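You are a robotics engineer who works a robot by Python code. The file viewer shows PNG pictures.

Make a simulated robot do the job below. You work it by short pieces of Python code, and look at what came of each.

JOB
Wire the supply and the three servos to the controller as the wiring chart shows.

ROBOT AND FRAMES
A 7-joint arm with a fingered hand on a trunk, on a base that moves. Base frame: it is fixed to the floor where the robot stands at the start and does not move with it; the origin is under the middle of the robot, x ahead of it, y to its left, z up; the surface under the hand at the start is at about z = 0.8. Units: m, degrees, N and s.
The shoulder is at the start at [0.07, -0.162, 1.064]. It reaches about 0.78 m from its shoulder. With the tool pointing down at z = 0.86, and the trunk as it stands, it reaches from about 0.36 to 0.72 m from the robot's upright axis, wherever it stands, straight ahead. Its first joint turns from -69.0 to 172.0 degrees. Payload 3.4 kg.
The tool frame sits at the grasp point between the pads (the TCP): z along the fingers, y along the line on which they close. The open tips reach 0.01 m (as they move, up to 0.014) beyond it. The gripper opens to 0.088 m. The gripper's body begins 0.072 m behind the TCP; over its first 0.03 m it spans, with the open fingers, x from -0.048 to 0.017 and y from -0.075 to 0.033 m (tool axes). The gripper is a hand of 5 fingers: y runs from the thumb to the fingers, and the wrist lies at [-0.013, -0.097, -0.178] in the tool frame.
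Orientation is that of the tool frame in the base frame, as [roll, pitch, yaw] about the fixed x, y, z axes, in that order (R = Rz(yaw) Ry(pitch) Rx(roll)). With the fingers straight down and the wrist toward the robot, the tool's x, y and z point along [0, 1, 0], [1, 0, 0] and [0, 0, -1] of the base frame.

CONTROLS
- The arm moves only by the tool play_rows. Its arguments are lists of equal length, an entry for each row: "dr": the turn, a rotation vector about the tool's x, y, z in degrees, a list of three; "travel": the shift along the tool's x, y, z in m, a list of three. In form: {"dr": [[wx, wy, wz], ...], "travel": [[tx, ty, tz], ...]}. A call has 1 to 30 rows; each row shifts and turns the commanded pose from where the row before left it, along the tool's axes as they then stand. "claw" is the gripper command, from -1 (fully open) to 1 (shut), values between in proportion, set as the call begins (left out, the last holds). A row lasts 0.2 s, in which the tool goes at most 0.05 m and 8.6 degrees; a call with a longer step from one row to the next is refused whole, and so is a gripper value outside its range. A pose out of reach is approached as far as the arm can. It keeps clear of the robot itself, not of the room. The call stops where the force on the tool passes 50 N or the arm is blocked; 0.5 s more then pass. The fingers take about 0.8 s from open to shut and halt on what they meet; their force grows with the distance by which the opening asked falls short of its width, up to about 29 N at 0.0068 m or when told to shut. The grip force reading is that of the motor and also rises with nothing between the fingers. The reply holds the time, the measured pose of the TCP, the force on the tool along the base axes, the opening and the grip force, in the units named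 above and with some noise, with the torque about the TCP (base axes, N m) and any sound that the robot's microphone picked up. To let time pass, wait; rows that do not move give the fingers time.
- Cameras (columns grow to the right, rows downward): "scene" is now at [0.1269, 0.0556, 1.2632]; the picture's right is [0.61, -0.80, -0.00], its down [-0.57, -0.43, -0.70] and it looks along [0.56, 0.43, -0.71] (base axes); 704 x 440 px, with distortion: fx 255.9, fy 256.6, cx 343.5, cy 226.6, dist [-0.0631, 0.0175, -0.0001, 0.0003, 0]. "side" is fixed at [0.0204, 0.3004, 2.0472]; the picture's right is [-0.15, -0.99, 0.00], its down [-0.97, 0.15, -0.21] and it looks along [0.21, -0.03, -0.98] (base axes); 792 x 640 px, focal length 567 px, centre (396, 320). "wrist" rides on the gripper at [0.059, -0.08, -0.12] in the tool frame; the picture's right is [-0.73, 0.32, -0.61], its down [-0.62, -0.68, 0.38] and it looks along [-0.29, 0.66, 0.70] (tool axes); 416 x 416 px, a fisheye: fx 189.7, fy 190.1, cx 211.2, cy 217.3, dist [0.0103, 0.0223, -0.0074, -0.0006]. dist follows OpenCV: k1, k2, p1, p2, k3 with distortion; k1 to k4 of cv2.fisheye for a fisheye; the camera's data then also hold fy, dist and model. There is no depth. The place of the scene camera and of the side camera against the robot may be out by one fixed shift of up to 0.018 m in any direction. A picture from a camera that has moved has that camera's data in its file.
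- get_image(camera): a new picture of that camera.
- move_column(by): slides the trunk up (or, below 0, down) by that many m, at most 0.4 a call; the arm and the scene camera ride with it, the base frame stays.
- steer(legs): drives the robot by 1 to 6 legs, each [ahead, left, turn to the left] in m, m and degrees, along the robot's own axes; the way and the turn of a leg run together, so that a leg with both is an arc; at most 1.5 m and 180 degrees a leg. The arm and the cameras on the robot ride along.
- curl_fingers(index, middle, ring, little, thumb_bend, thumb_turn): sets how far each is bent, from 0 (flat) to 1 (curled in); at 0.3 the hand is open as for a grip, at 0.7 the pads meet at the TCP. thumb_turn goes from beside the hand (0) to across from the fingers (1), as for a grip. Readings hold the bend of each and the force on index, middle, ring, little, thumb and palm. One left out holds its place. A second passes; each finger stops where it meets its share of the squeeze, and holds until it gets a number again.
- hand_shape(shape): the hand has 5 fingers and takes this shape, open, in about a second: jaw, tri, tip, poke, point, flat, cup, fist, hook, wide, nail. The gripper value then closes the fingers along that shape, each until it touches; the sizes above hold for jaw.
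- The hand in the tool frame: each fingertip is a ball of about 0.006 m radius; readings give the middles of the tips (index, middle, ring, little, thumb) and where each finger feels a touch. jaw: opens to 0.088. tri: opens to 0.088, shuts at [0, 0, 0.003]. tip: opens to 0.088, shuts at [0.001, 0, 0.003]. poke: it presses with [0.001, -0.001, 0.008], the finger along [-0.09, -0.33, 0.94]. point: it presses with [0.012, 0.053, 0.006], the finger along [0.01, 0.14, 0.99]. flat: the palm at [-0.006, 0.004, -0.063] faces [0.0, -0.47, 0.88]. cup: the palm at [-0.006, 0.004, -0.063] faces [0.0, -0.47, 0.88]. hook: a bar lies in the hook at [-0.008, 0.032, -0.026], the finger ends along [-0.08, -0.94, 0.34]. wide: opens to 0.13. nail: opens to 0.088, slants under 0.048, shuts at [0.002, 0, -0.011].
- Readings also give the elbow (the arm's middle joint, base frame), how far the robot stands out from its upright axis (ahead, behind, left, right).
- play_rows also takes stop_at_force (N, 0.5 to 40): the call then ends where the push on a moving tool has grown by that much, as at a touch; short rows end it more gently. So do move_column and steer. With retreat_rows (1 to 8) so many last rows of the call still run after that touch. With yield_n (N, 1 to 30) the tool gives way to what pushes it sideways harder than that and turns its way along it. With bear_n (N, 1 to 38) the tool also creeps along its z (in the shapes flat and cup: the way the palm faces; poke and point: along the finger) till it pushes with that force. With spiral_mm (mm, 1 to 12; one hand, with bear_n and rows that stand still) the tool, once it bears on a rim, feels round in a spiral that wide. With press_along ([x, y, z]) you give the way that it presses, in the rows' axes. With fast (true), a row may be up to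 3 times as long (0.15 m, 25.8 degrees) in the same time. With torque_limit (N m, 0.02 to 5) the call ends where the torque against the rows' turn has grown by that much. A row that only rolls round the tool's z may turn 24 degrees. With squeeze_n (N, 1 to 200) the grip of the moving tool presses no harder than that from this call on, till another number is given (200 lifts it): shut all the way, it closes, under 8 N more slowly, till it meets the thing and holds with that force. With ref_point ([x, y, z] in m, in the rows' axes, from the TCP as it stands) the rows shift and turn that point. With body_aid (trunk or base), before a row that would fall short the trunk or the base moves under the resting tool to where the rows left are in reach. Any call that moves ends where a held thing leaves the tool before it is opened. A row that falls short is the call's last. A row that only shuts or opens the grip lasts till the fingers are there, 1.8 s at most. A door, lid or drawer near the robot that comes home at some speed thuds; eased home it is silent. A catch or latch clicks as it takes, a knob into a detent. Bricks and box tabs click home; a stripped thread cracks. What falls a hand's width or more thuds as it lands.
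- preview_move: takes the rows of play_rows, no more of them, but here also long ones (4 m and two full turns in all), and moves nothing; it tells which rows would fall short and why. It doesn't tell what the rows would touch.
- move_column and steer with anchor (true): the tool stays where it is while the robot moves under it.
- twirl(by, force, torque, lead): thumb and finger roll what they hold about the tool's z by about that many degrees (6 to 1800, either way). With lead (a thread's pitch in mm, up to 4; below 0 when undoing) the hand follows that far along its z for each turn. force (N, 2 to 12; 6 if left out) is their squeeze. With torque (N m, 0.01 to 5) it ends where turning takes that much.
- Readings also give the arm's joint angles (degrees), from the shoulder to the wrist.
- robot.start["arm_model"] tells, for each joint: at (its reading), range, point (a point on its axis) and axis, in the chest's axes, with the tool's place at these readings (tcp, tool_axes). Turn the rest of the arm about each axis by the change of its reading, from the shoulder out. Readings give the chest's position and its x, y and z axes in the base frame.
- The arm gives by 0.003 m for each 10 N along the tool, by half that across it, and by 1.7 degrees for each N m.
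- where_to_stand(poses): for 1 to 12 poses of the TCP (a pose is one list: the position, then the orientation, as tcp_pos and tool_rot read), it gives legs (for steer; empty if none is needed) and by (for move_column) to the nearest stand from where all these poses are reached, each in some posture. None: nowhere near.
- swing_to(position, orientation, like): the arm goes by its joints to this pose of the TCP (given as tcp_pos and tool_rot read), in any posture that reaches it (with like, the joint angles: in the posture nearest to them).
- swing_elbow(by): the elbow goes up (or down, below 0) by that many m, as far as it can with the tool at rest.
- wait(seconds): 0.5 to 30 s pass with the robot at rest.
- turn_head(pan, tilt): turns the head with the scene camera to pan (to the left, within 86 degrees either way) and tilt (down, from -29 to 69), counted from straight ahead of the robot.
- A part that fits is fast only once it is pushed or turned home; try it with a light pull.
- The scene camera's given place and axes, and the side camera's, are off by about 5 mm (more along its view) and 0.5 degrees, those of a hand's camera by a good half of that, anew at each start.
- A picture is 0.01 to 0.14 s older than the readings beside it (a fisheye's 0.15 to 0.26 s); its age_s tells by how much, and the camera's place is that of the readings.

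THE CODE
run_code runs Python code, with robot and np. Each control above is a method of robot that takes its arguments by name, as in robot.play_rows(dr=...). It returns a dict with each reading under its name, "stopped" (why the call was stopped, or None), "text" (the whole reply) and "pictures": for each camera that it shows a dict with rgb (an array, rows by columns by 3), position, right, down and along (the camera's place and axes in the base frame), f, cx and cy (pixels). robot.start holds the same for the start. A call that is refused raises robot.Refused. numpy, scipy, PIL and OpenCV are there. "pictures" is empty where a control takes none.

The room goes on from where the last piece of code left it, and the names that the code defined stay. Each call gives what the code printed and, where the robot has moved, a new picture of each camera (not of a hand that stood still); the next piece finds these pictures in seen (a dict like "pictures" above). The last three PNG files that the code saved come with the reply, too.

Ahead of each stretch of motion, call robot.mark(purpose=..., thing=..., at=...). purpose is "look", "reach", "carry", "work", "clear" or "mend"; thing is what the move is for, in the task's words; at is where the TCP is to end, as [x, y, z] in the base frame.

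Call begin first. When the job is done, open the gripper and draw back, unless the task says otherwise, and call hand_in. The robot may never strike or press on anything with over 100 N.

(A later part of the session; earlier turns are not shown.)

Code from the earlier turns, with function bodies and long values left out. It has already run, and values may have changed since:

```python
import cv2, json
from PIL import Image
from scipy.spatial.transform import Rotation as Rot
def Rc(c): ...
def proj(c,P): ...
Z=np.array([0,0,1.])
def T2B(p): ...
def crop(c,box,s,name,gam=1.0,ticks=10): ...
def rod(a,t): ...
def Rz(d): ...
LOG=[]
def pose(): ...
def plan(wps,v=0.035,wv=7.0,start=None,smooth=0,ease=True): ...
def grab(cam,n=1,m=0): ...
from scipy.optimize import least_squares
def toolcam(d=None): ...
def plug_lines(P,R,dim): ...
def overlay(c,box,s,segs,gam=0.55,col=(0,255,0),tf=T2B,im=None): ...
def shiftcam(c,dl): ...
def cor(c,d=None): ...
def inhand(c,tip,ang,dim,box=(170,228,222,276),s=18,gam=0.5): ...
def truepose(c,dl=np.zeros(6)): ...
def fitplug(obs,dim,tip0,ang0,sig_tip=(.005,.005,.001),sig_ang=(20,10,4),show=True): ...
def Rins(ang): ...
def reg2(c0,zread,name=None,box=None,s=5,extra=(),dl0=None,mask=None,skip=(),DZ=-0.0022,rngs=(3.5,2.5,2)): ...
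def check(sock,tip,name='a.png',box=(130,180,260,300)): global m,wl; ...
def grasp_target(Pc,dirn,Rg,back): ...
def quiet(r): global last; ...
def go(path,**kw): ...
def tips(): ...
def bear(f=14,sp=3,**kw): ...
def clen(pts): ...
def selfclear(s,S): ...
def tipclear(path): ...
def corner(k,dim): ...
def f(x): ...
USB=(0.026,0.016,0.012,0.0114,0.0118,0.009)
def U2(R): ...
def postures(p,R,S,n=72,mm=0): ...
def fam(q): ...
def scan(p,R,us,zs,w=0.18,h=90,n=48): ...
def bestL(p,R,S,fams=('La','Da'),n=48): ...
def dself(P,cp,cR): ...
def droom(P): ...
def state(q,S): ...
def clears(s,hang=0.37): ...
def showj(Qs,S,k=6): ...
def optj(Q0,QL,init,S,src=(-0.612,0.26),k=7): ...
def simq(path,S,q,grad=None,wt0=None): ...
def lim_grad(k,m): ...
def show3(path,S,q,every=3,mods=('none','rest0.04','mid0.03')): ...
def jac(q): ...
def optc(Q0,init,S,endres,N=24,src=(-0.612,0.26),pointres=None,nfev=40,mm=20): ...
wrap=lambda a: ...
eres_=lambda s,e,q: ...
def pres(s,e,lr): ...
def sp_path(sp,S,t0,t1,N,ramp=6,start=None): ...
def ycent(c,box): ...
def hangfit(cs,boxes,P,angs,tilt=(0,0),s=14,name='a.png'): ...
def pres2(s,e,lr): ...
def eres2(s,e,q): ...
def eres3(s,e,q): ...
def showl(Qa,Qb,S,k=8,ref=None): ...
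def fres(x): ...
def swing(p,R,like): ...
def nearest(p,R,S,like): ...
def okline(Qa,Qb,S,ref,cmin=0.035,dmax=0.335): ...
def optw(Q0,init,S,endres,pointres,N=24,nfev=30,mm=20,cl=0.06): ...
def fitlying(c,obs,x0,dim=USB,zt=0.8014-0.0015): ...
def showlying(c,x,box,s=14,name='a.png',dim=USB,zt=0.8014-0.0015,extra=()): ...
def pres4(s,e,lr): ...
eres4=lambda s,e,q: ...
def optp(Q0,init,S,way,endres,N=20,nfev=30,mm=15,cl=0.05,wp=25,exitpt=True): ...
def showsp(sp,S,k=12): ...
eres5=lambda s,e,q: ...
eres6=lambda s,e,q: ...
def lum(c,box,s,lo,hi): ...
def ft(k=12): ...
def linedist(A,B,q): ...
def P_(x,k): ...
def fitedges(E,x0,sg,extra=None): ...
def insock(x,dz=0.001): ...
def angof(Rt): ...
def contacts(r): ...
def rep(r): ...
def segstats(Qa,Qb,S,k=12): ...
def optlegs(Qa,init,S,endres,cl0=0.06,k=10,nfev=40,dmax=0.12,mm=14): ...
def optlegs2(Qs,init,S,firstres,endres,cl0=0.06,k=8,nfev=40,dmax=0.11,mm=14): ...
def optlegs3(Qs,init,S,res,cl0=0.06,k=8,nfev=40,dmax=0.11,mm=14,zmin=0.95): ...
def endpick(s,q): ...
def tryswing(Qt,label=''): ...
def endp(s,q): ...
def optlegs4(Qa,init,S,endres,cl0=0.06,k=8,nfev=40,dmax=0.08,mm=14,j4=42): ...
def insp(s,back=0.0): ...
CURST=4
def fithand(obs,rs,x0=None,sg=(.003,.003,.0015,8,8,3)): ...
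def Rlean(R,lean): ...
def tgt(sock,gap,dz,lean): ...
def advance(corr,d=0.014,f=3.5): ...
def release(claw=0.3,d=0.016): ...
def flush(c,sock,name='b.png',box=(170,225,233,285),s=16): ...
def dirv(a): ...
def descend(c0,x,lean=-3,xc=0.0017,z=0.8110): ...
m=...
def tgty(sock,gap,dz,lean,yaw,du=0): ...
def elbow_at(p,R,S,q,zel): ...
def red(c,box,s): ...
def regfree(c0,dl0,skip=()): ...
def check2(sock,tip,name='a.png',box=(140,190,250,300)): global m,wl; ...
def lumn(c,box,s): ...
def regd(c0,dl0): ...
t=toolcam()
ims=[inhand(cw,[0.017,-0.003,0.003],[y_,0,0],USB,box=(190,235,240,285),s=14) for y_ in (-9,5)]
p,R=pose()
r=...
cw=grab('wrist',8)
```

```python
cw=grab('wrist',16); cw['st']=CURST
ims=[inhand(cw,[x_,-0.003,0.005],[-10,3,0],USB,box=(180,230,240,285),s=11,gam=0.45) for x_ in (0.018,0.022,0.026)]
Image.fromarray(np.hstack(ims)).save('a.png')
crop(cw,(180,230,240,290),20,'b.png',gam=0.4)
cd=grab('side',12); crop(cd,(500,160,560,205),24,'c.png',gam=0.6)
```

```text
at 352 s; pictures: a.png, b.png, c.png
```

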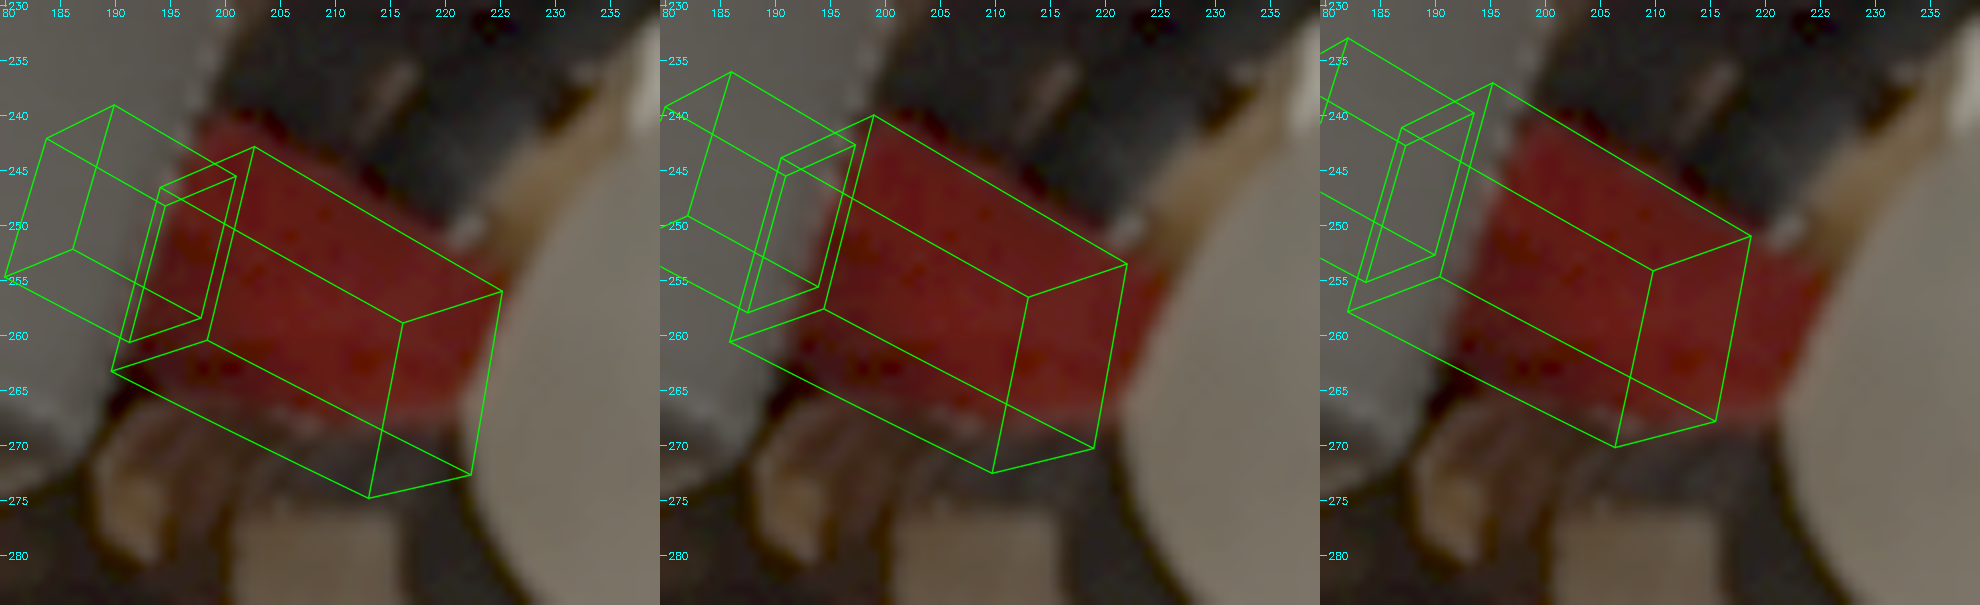

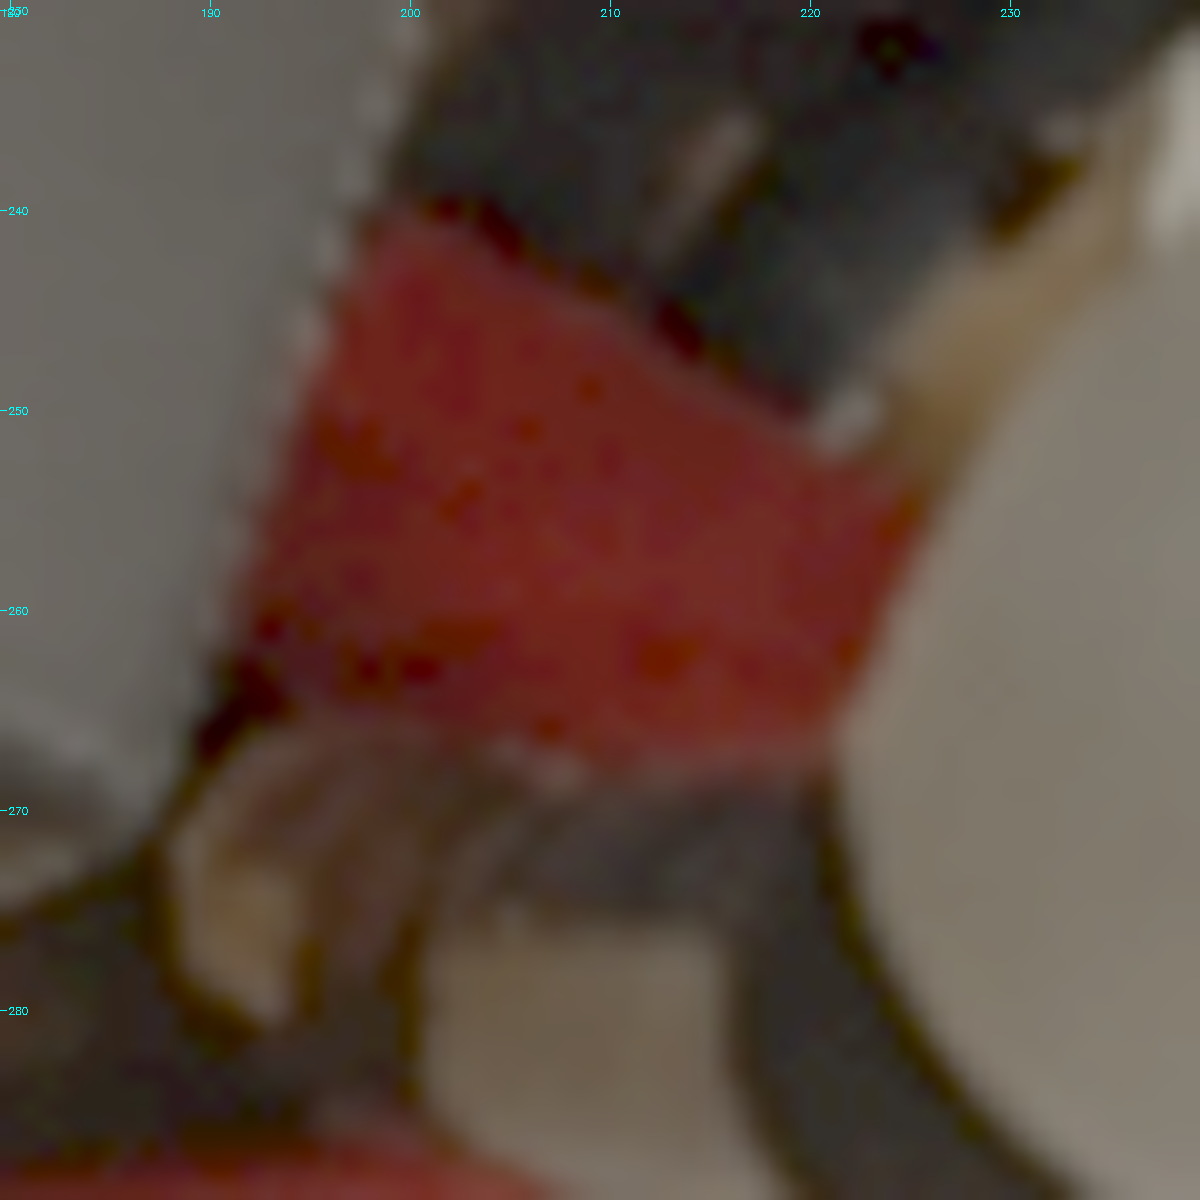

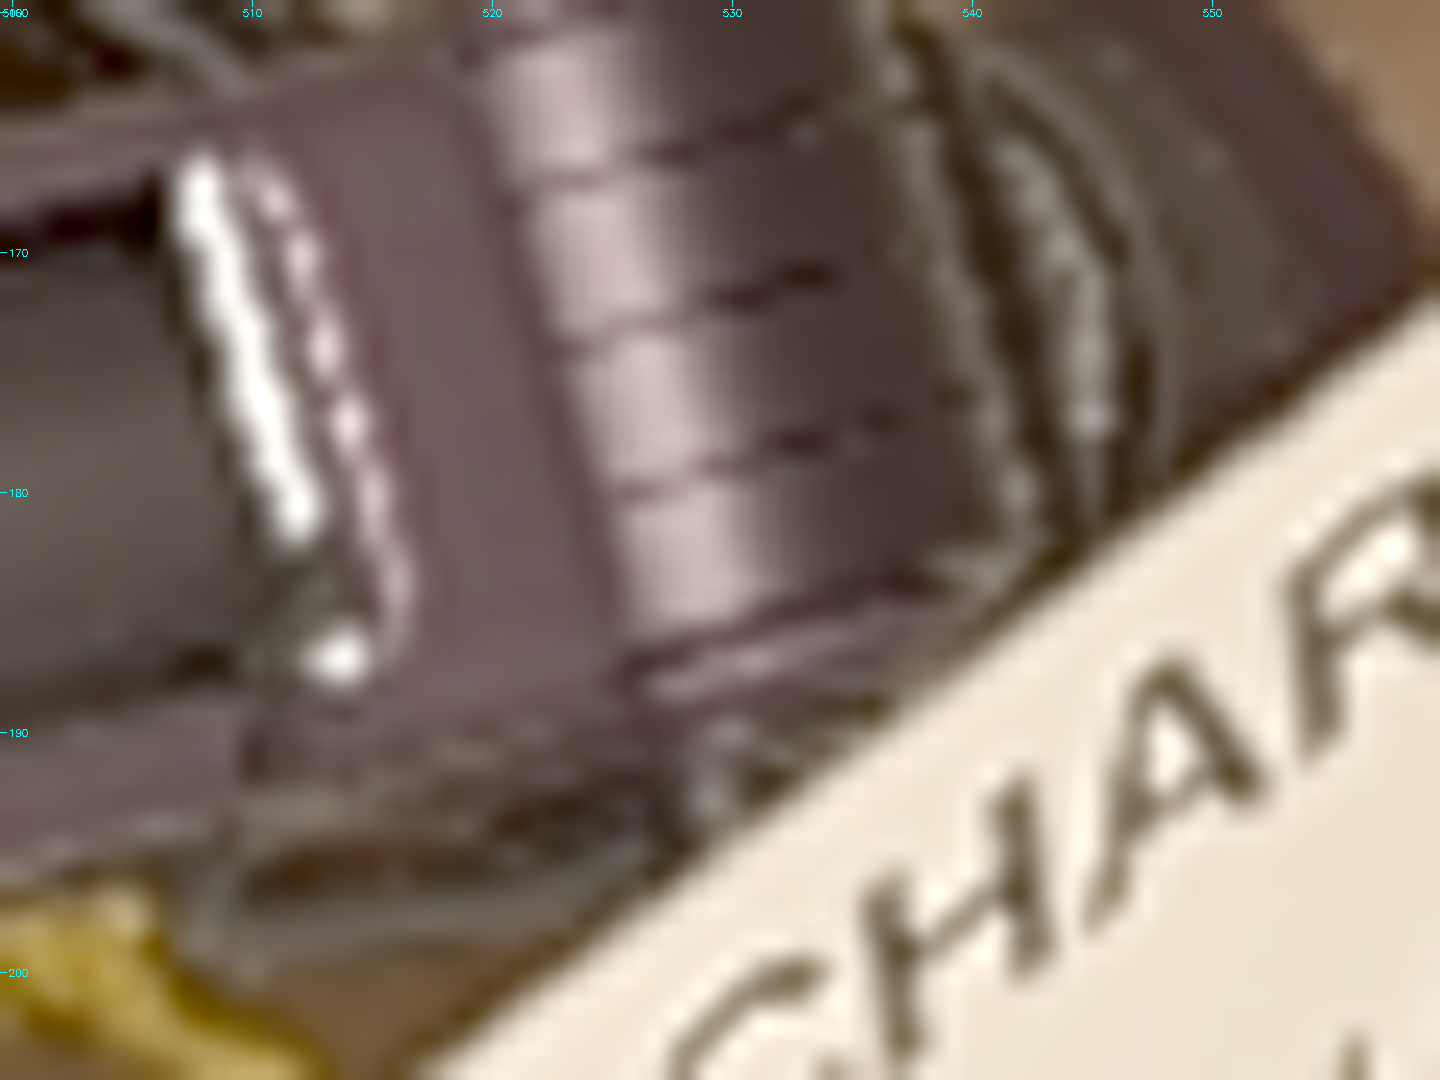

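```python
ims=[robot.get_image(camera='wrist')['pictures']['wrist']['rgb'].astype(float) for i in range(30)]
A_=np.mean(ims,0); Y=A_@[0.299,0.587,0.114]
sub=Y[230:290,180:240]; print(np.percentile(sub[15:35,15:40],[5,50,95]))
def stretch(a,lo,hi,s=20,x0=180,y0=230):
    im=np.clip((cv2.resize(a,None,fx=s,fy=s,interpolation=cv2.INTER_CUBIC)-lo)/(hi-lo),0,1); im=cv2.cvtColor((im*255).astype(np.uint8),cv2.COLOR_GRAY2RGB)
    for x in range(0,a.shape[1],5): cv2.putText(im,str(x0+x),(int((x+.5)*s)-10,12),0,0.33,(0,255,255),1); cv2.line(im,(int((x+.5)*s),14),(int((x+.5)*s),20),(0,255,255),1)
    for y in range(0,a.shape[0],5): cv2.putText(im,str(y0+y),(8,int((y+.5)*s)+4),0,0.33,(0,255,255),1); cv2.line(im,(0,int((y+.5)*s)),(6,int((y+.5)*s)),(0,255,255),1)
    return im
Image.fromarray(stretch(sub,12,45)).save('a.png')
```

```text
[ 2.7528 10.1303 12.5819]
at 352 s; pictures: a.png
```

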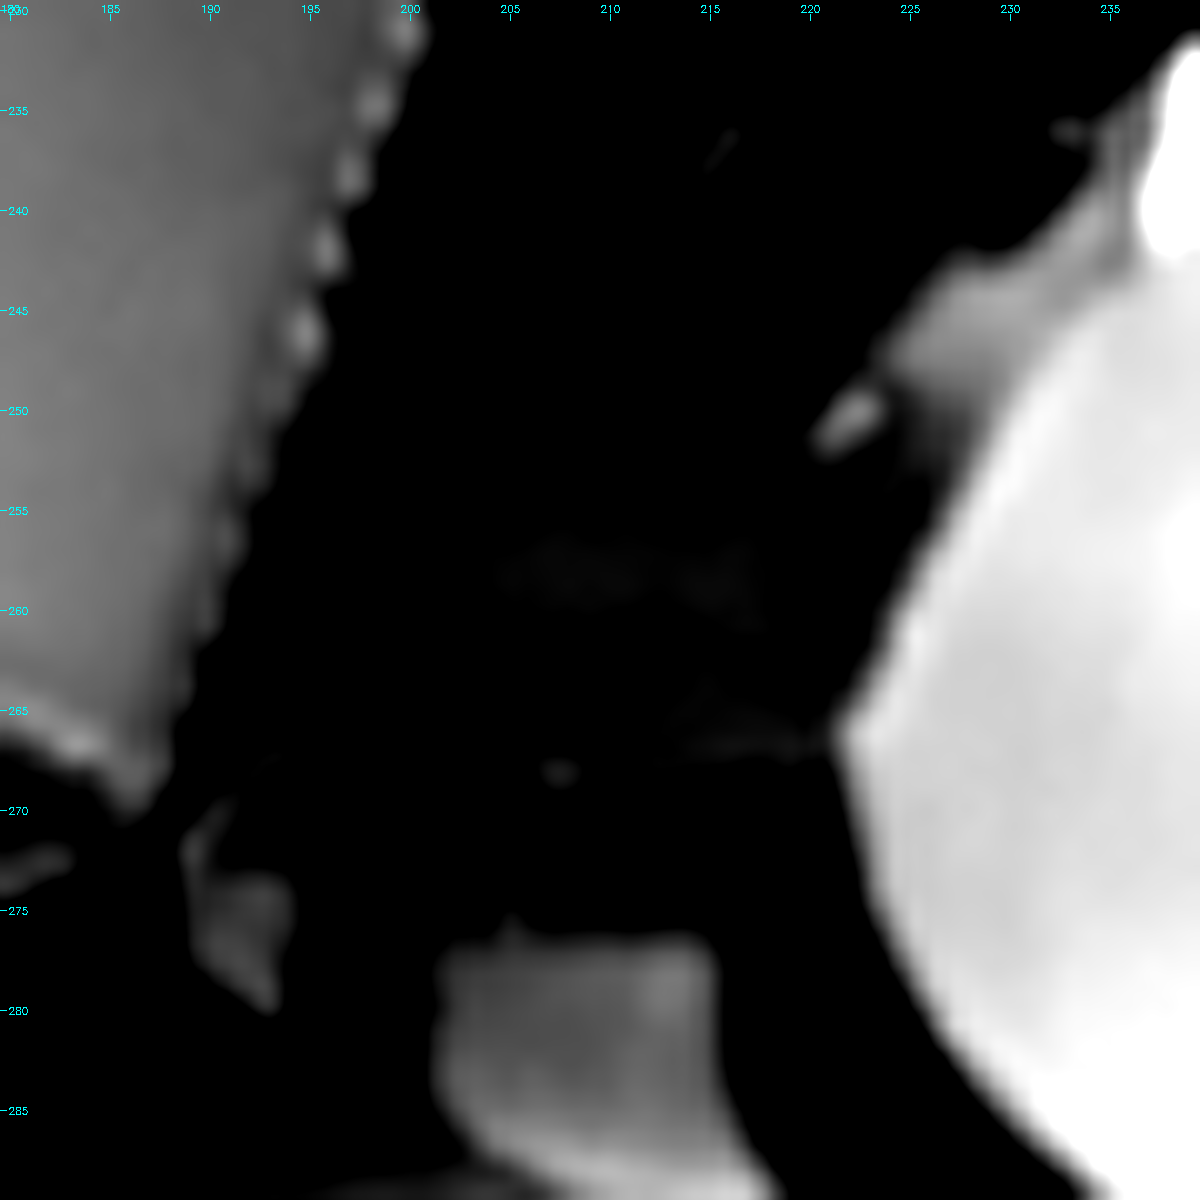

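```python
Image.fromarray(stretch(sub,1,15)).save('a.png')
Image.fromarray(stretch(A_[230:290,180:240,0],4,36)).save('b.png')
```

```text
at 352 s; pictures: a.png, b.png
```

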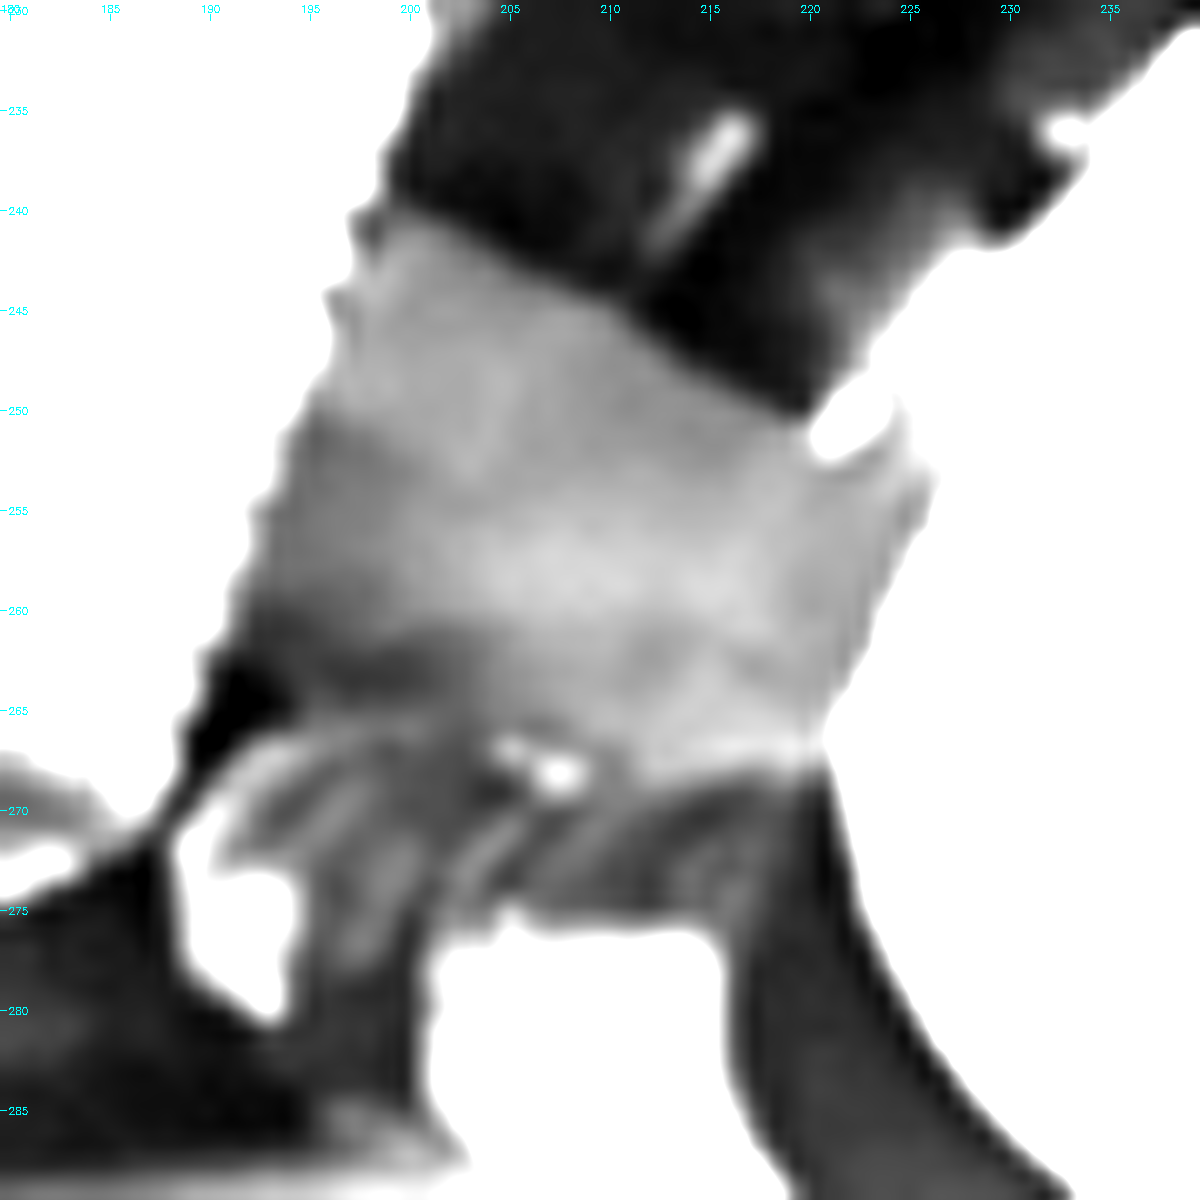

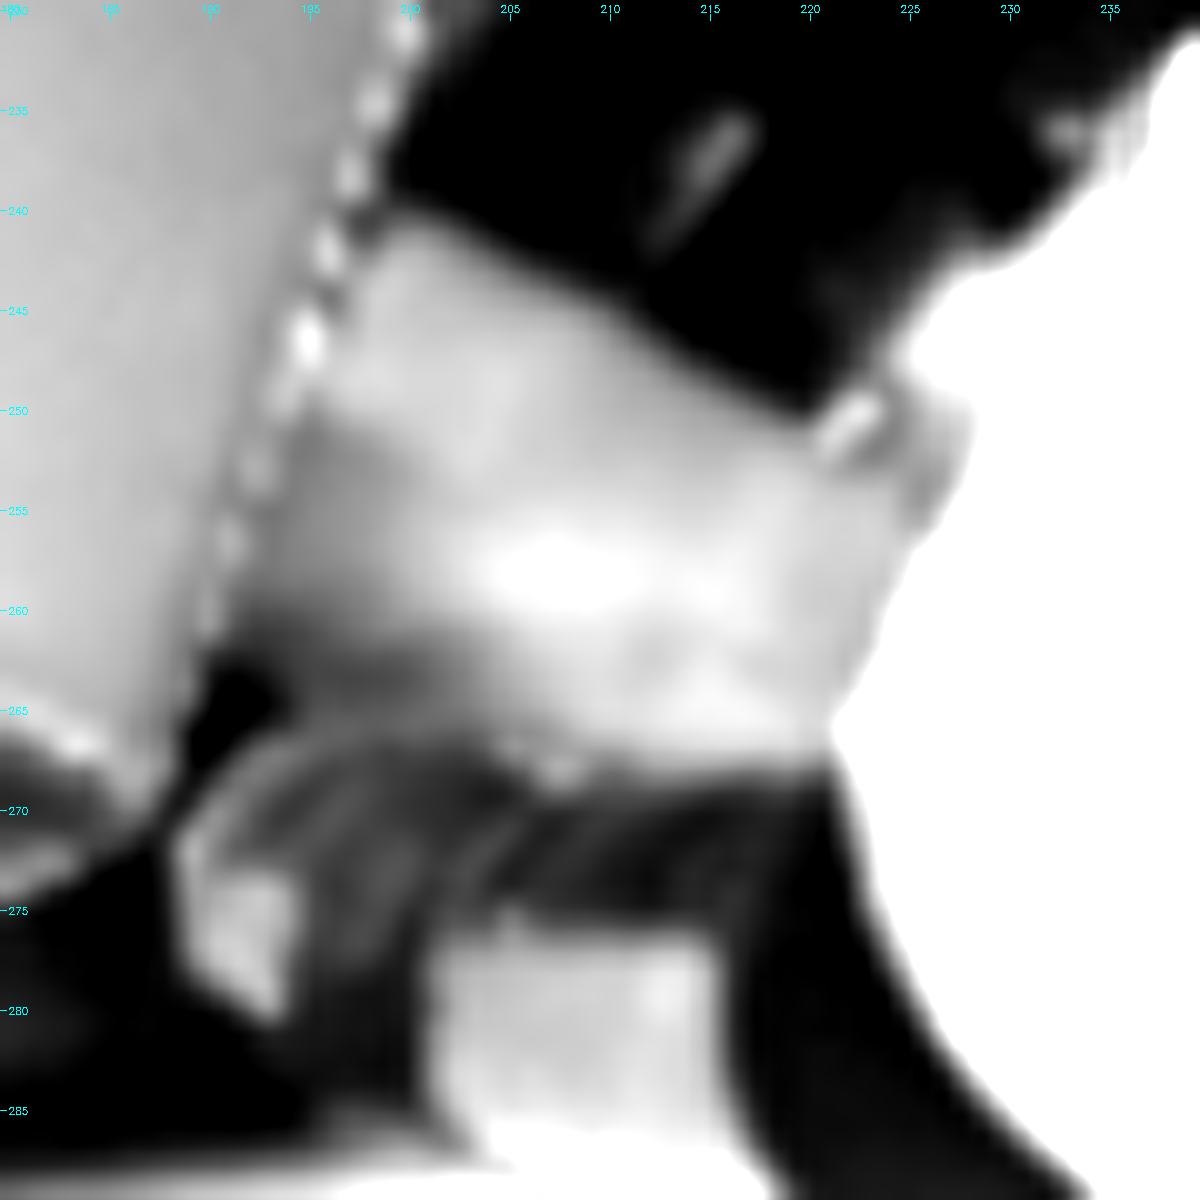

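```python
p,R=pose(); 
farp=[(201,240.7),(205,242.7),(209,244.7),(215,248.3),(219,250.5),(224,253)]; nearp=[(196,250.3),(199,251.8),(202,253.5)]
cwc=cor(cw); pt,Rt=truepose(cw); print(pt,p)
def lying_edges(x,wd,ht,ro=0):
    c0=np.array([x[0],0.415,0.8014+ht/2]); Rp=Rz(x[1])@rod(np.array([0,1.,0]),np.radians(x[2]))
    E=lambda sy,sz:[T2B(c0+Rp@[s*0.013,sy*(wd/2-0.0004),sz*(ht/2-0.0004)]) for s in (-1,1)]
    return E(-1,1),E(1,1),E(1,-1)
def ld(c,ab,q):
    a,b=proj(c,np.array(ab)); d=(b-a)/np.linalg.norm(b-a); return d[0]*(q[1]-a[1])-d[1]*(q[0]-a[0])
for wd,ht in ((0.016,0.012),(0.012,0.016)):
    def f(x):
        F_,N_,B_=lying_edges(x,wd,ht); return np.r_[[ld(cwc,F_,q) for q in farp],[ld(cwc,N_,q) for q in nearp],x[2]/10]
    s=least_squares(f,[0.41,90,0],x_scale=[.001,1,1]); print(wd,s.x.round(4),s.fun.round(1),[round(ld(cwc,lying_edges(s.x,wd,ht)[2],q),1) for q in [(192,262),(195,264.5)]])
xs=s.x
ims=[]
for w_ in (0.410,0.414,0.418):
    Pk=np.array([xs[0],0.415,0.8094])+dirv(xs[1])*(w_-0.415)
    ims.append(overlay(cwc,np.array((180,230,240,285)),11,plug_lines(Pk,Rz(xs[1])@rod(np.array([1.,0,0]),np.pi/2),USB),gam=0.45))
Image.fromarray(np.hstack(ims)).save('a.png')
```

```text
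[0.4123 0.416  0.8127] [0.4114 0.4154 0.8132]
0.016 [ 0.4149 49.953  42.5115] [-1.1 -0.7 -0.3 -0.2 -0.   0.5  0.1  0.6  0.9  4.3] [np.float64(-2.4), np.float64(-2.6)]
0.012 [ 0.4138 87.095   3.9253] [-0.9 -0.6 -0.2 -0.3 -0.1  0.3  0.4  0.6  0.6  0.4] [np.float64(-2.6), np.float64(-3.3)]
at 352 s; pictures: a.png
```

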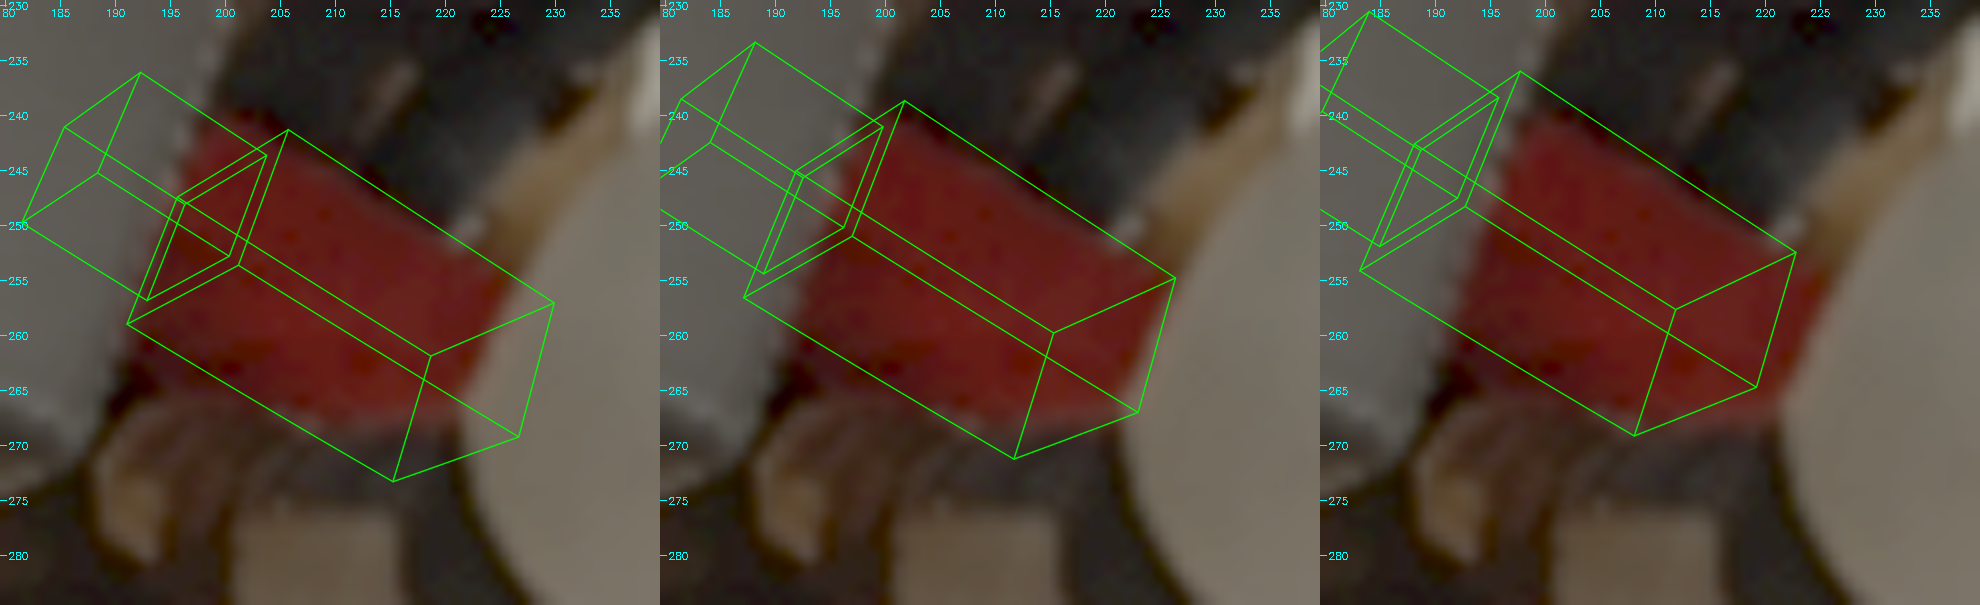

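```python
robot.mark(purpose="mend",thing="red lead's plug: tip it flat",at=T2B([0.415,0.415,0.836]).tolist())
p,R=pose()
r=go(plan([(p+Z*0.023,R)],v=0.009),claw=0.3); rep(r)
def avg(cam,k=20):
    cs=[robot.get_image(camera=cam)['pictures'][cam] for i in range(k)]
    c=dict(cs[-1]); c['f32']=np.mean([x['rgb'].astype(np.float32) for x in cs],0); c['rgb']=np.clip(c['f32']+.5,0,255).astype(np.uint8)
    c['position']=np.mean([x['position'] for x in cs],0)
    M=Rot.from_matrix(np.array([Rc(x).T for x in cs])).mean().as_matrix().T; c['right'],c['down'],c['along']=M; c['st']=CURST
    return c
def grey(c,box,s,lo,hi,ch=None):
    x0,y0,x1,y1=box; a=(c['f32']@np.array([0.299,0.587,0.114],np.float32) if ch is None else c['f32'][...,ch])[y0:y1,x0:x1]
    return stretch(np.ascontiguousarray(a),lo,hi,s,x0,y0)
cw=avg('wrist',16); crop(cw,(160,225,250,305),14,'a.png',gam=0.45)
```

```text
t 353.6 stop  p [0.4091 0.416  0.8363] phi 83.9 zdir [ 0.011  0.053 -0.999] F [-1.1 -0.1  0.2] w 0.03 gf 0.0
   q [62.5, 33.1, 116.1, 68.1, -54.6, -37.9, -22.5] el [0.065 0.458 1.101] stand [-0.283  0.177 90.046  1.224]
    [] T [-0.01 -0.   -0.02] [[0.0069, 0.0208, 0.0033], [-0.0071, 0.0213, 0.0033], [-0.0004, -0.0225, 0.0031]] [0.0, 0.0, 0.0, 0.0, 0.1, 0.1] mF
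at 354 s; pictures: scene, wrist, side, a.png
```

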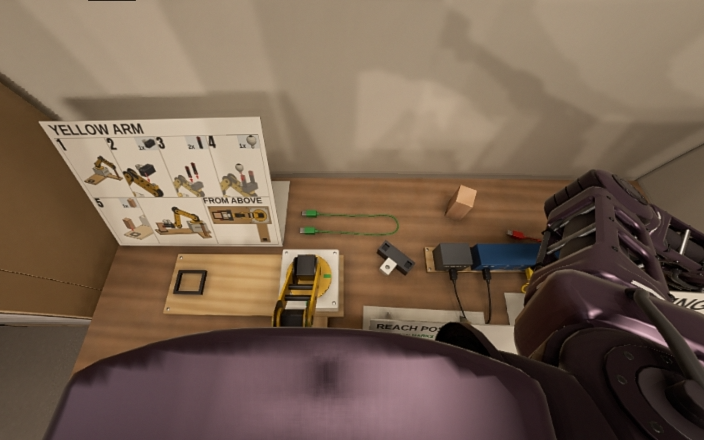

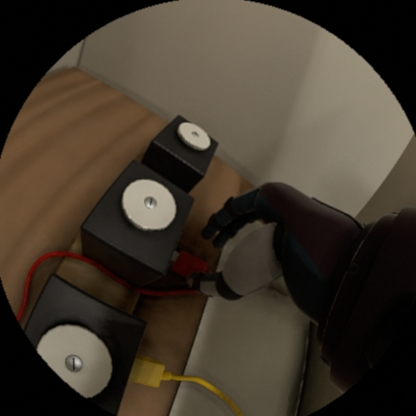

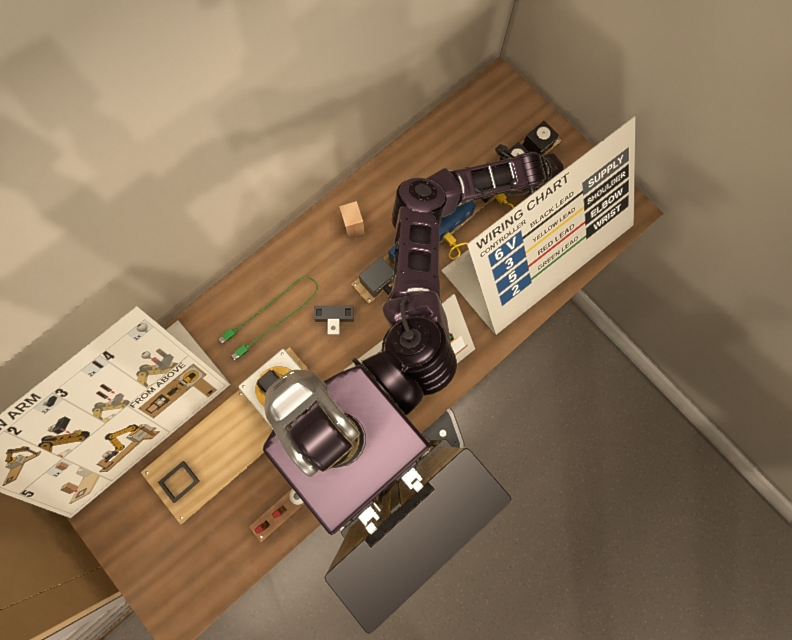

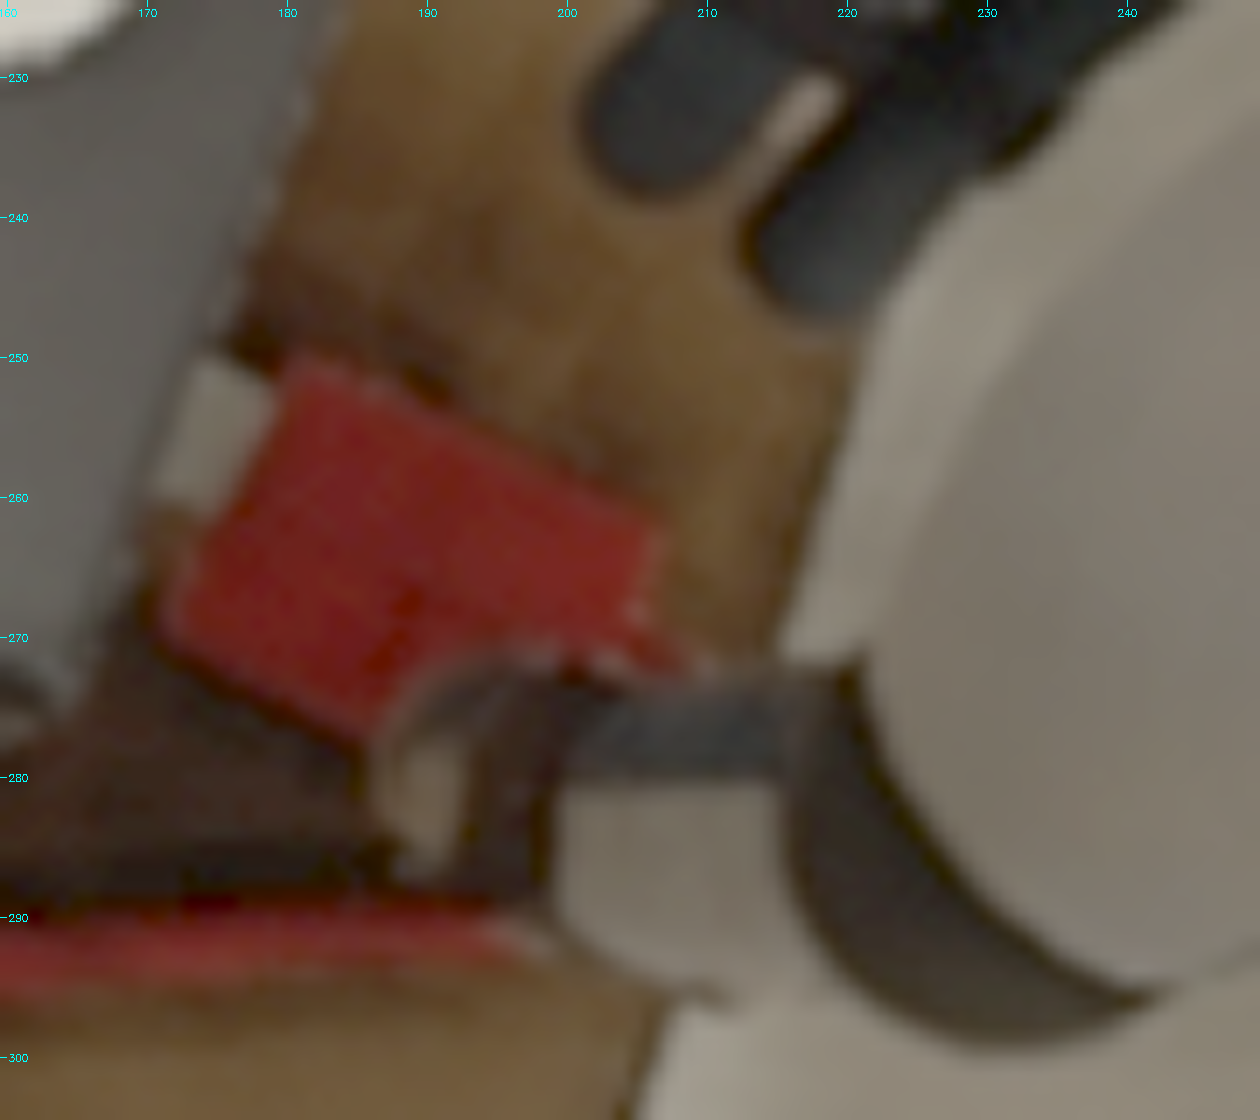

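```python
cw=avg('wrist',30); cwc=cor(cw)
Image.fromarray(grey(cw,(165,240,215,285),24,1,22)).save('a.png')
ims=[]
for ro,ht in ((0,0.012),(90,0.016)):
    Pk=np.array([0.4138,0.414,0.8014+ht/2])
    ims.append(overlay(cwc,np.array((160,235,215,285)),17,plug_lines(Pk,Rz(92)@rod(np.array([1.,0,0]),np.radians(ro)),USB),gam=0.45))
Image.fromarray(np.hstack(ims)).save('b.png')
```

```text
at 354 s; pictures: a.png, b.png
```

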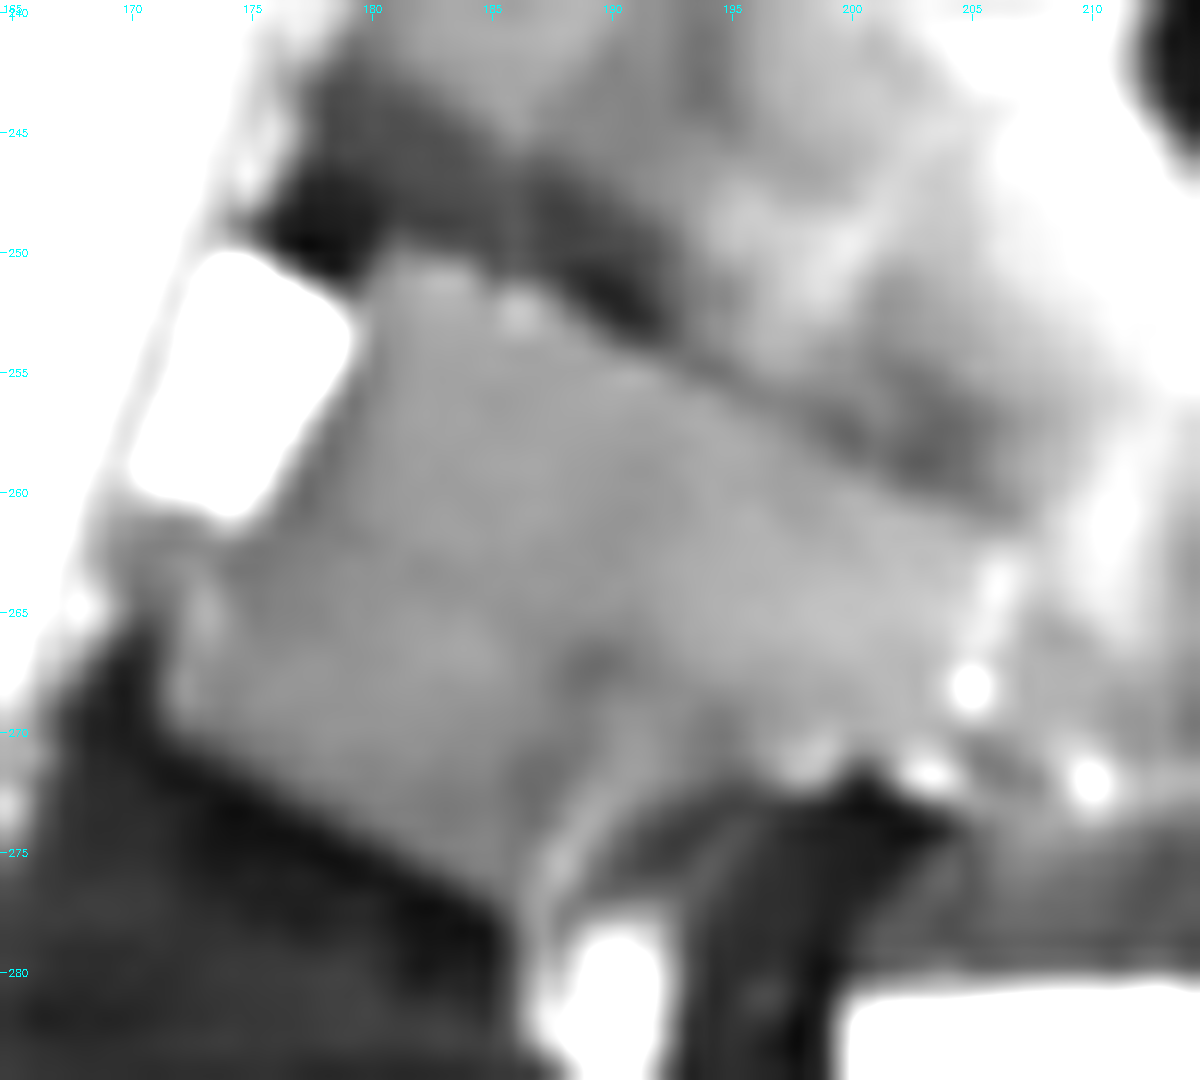

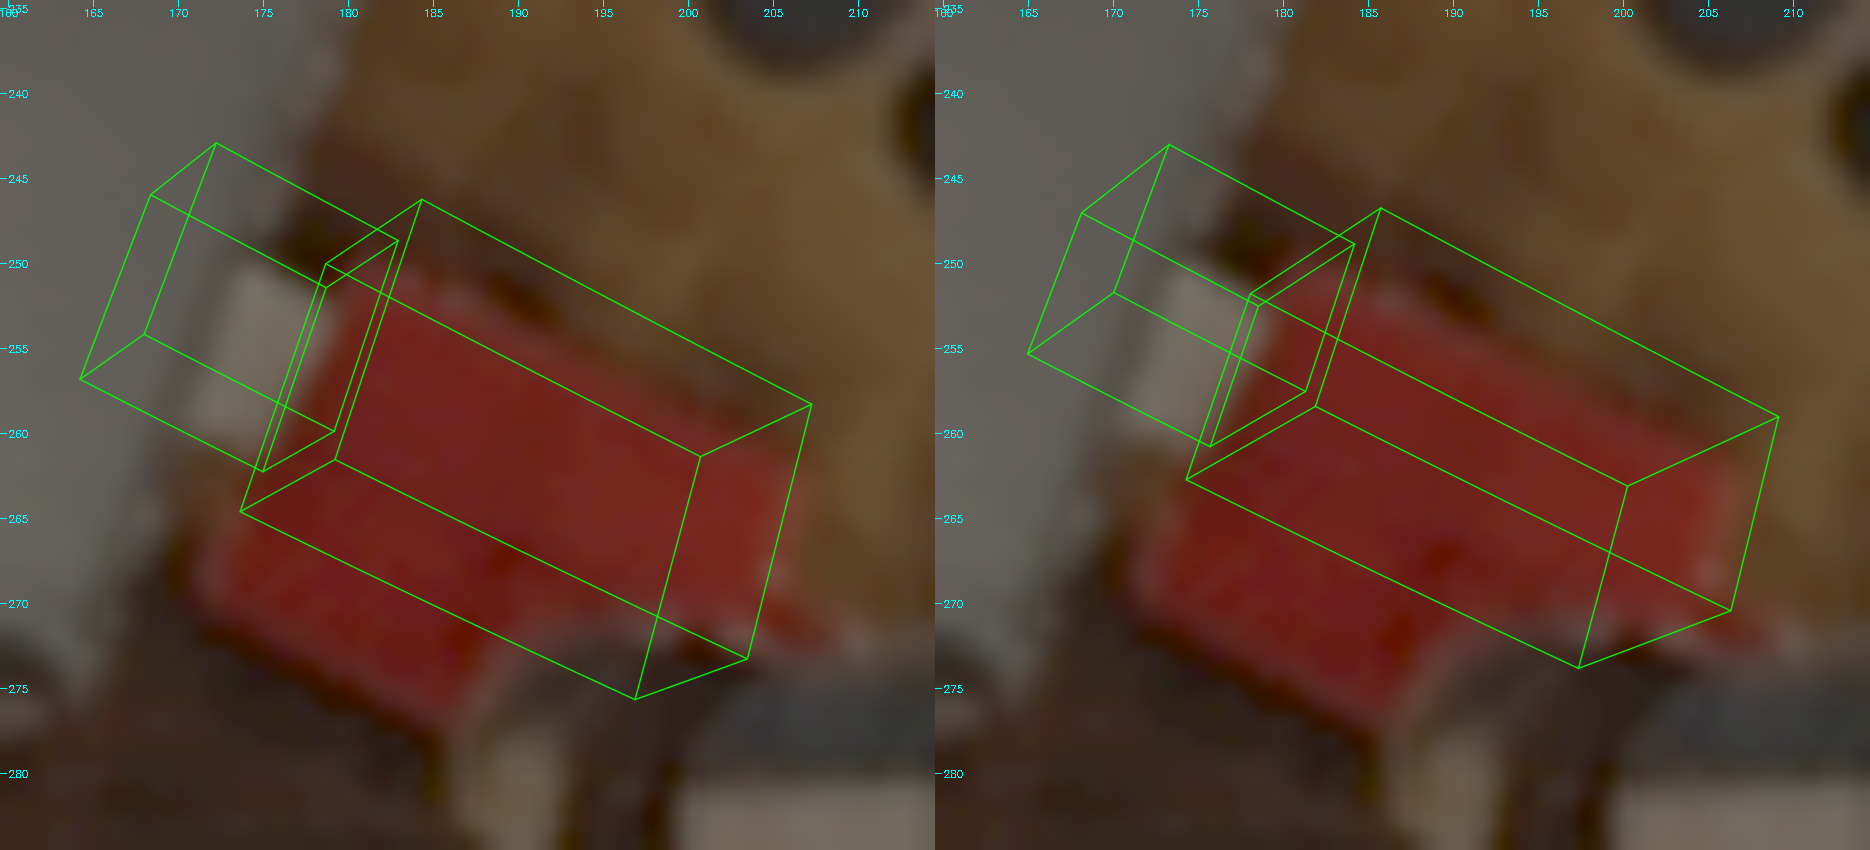

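```python
m0=dict(m)
m['dl']=np.array([0,0,-0.002,0,0,0.])
pt,Rt=check2('v2',np.array([0.026,0,0.003]),box=(70,150,250,330))
cwc=shiftcam(cor(cw),m['dl'])
def fitfree(c,pts,edges,x0,sg,ground=True):
    "x: centre u,w,z, yaw, pitch(nose up), roll(about its axis)"
    def Rp(x): return Rz(x[3])@rod(np.array([0,1.,0]),np.radians(-x[4]))@rod(np.array([1.,0,0]),np.radians(x[5]))
    allc=np.array([corner((t,a,b,d),USB) for t in 'bt' for a in (-1,1) for b in (-1,1) for d in (-1,1)])
    def f(x):
        R_=Rp(x); W=lambda k:T2B(x[:3]+R_@corner(k,USB))
        r=[(proj(c,W(k)[None])[0]-q)/0.6 for k,q in pts]; e=[ld(c,[W(a),W(b)],q)/0.5 for a,b,q in edges]
        g=[((x[:3]+allc@R_.T)[:,2].min()-0.8014)/0.0007] if ground else []
        return np.r_[np.ravel(r),e,g,(x-x0)/sg]
    s=least_squares(f,x0,x_scale=sg); e=np.sqrt(np.diag(np.linalg.inv(s.jac.T@s.jac)))
    print(s.x[:3].round(4),s.x[3:].round(1),'+-',(e*[1e3,1e3,1e3,1,1,1]).round(1),'cost %.1f'%s.cost,s.fun[:-6].round(1)); return s.x,Rp(s.x)
ims=[]
for ro,(ft,nt,nb) in ((90,((1,-1),(1,1),(-1,1))),(15,((-1,1),(1,1),(1,-1)))):
    pts=[(('b',1,*ft),(181,249.5)),(('b',-1,*ft),(207,261.7)),(('b',1,*nb),(171.3,269.7))]
    ed=[(('b',-1,*nb),('b',1,*nb),(185,277)),(('b',-1,*nt),('b',1,*nt),(179,261.5)),(('b',-1,*nt),('b',1,*nt),(189,266.7)),(('t',-1,*ft),('t',1,*ft),(176,250.6)),(('t',-1,*nt),('t',1,*nt),(172,260.7))]
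    x,Rp_=fitfree(cwc,pts,ed,np.array([0.412,0.415,0.814,90,-15,ro]),np.array([.01,.01,.01,20,20,30]))
    ims.append(overlay(cwc,np.array((160,235,215,285)),17,plug_lines(x[:3],Rp_,USB),gam=0.45))
Image.fromarray(np.hstack(ims)).save('b.png')
```

```text
reg [-0.39  0.96 -5.51  0.06 -0.06 -0.19] TCP [0.4104 0.4157 0.8318] tip-socket [15.5 -9.8  0.6]
[0.4024 0.4197 0.815 ] [ 86.8 -16.2 212.4] +- [0.6 0.6 1.3 1.5 3.2 2. ] cost 19.0 [-1.4  1.   0.5  0.9 -0.3  0.9 -1.4  1.2 -0.2  1.  -3.3  0.1]
[0.4033 0.4191 0.8133] [ 87.9 -13.3  23.6] +- [0.7 0.6 1.4 1.6 3.6 1.8] cost 9.5 [-1.   0.1  0.4  0.1 -0.1  1.3 -0.9  1.9  0.5  0.1 -3.2 -0.1]
at 354 s; pictures: a.png, b.png
```

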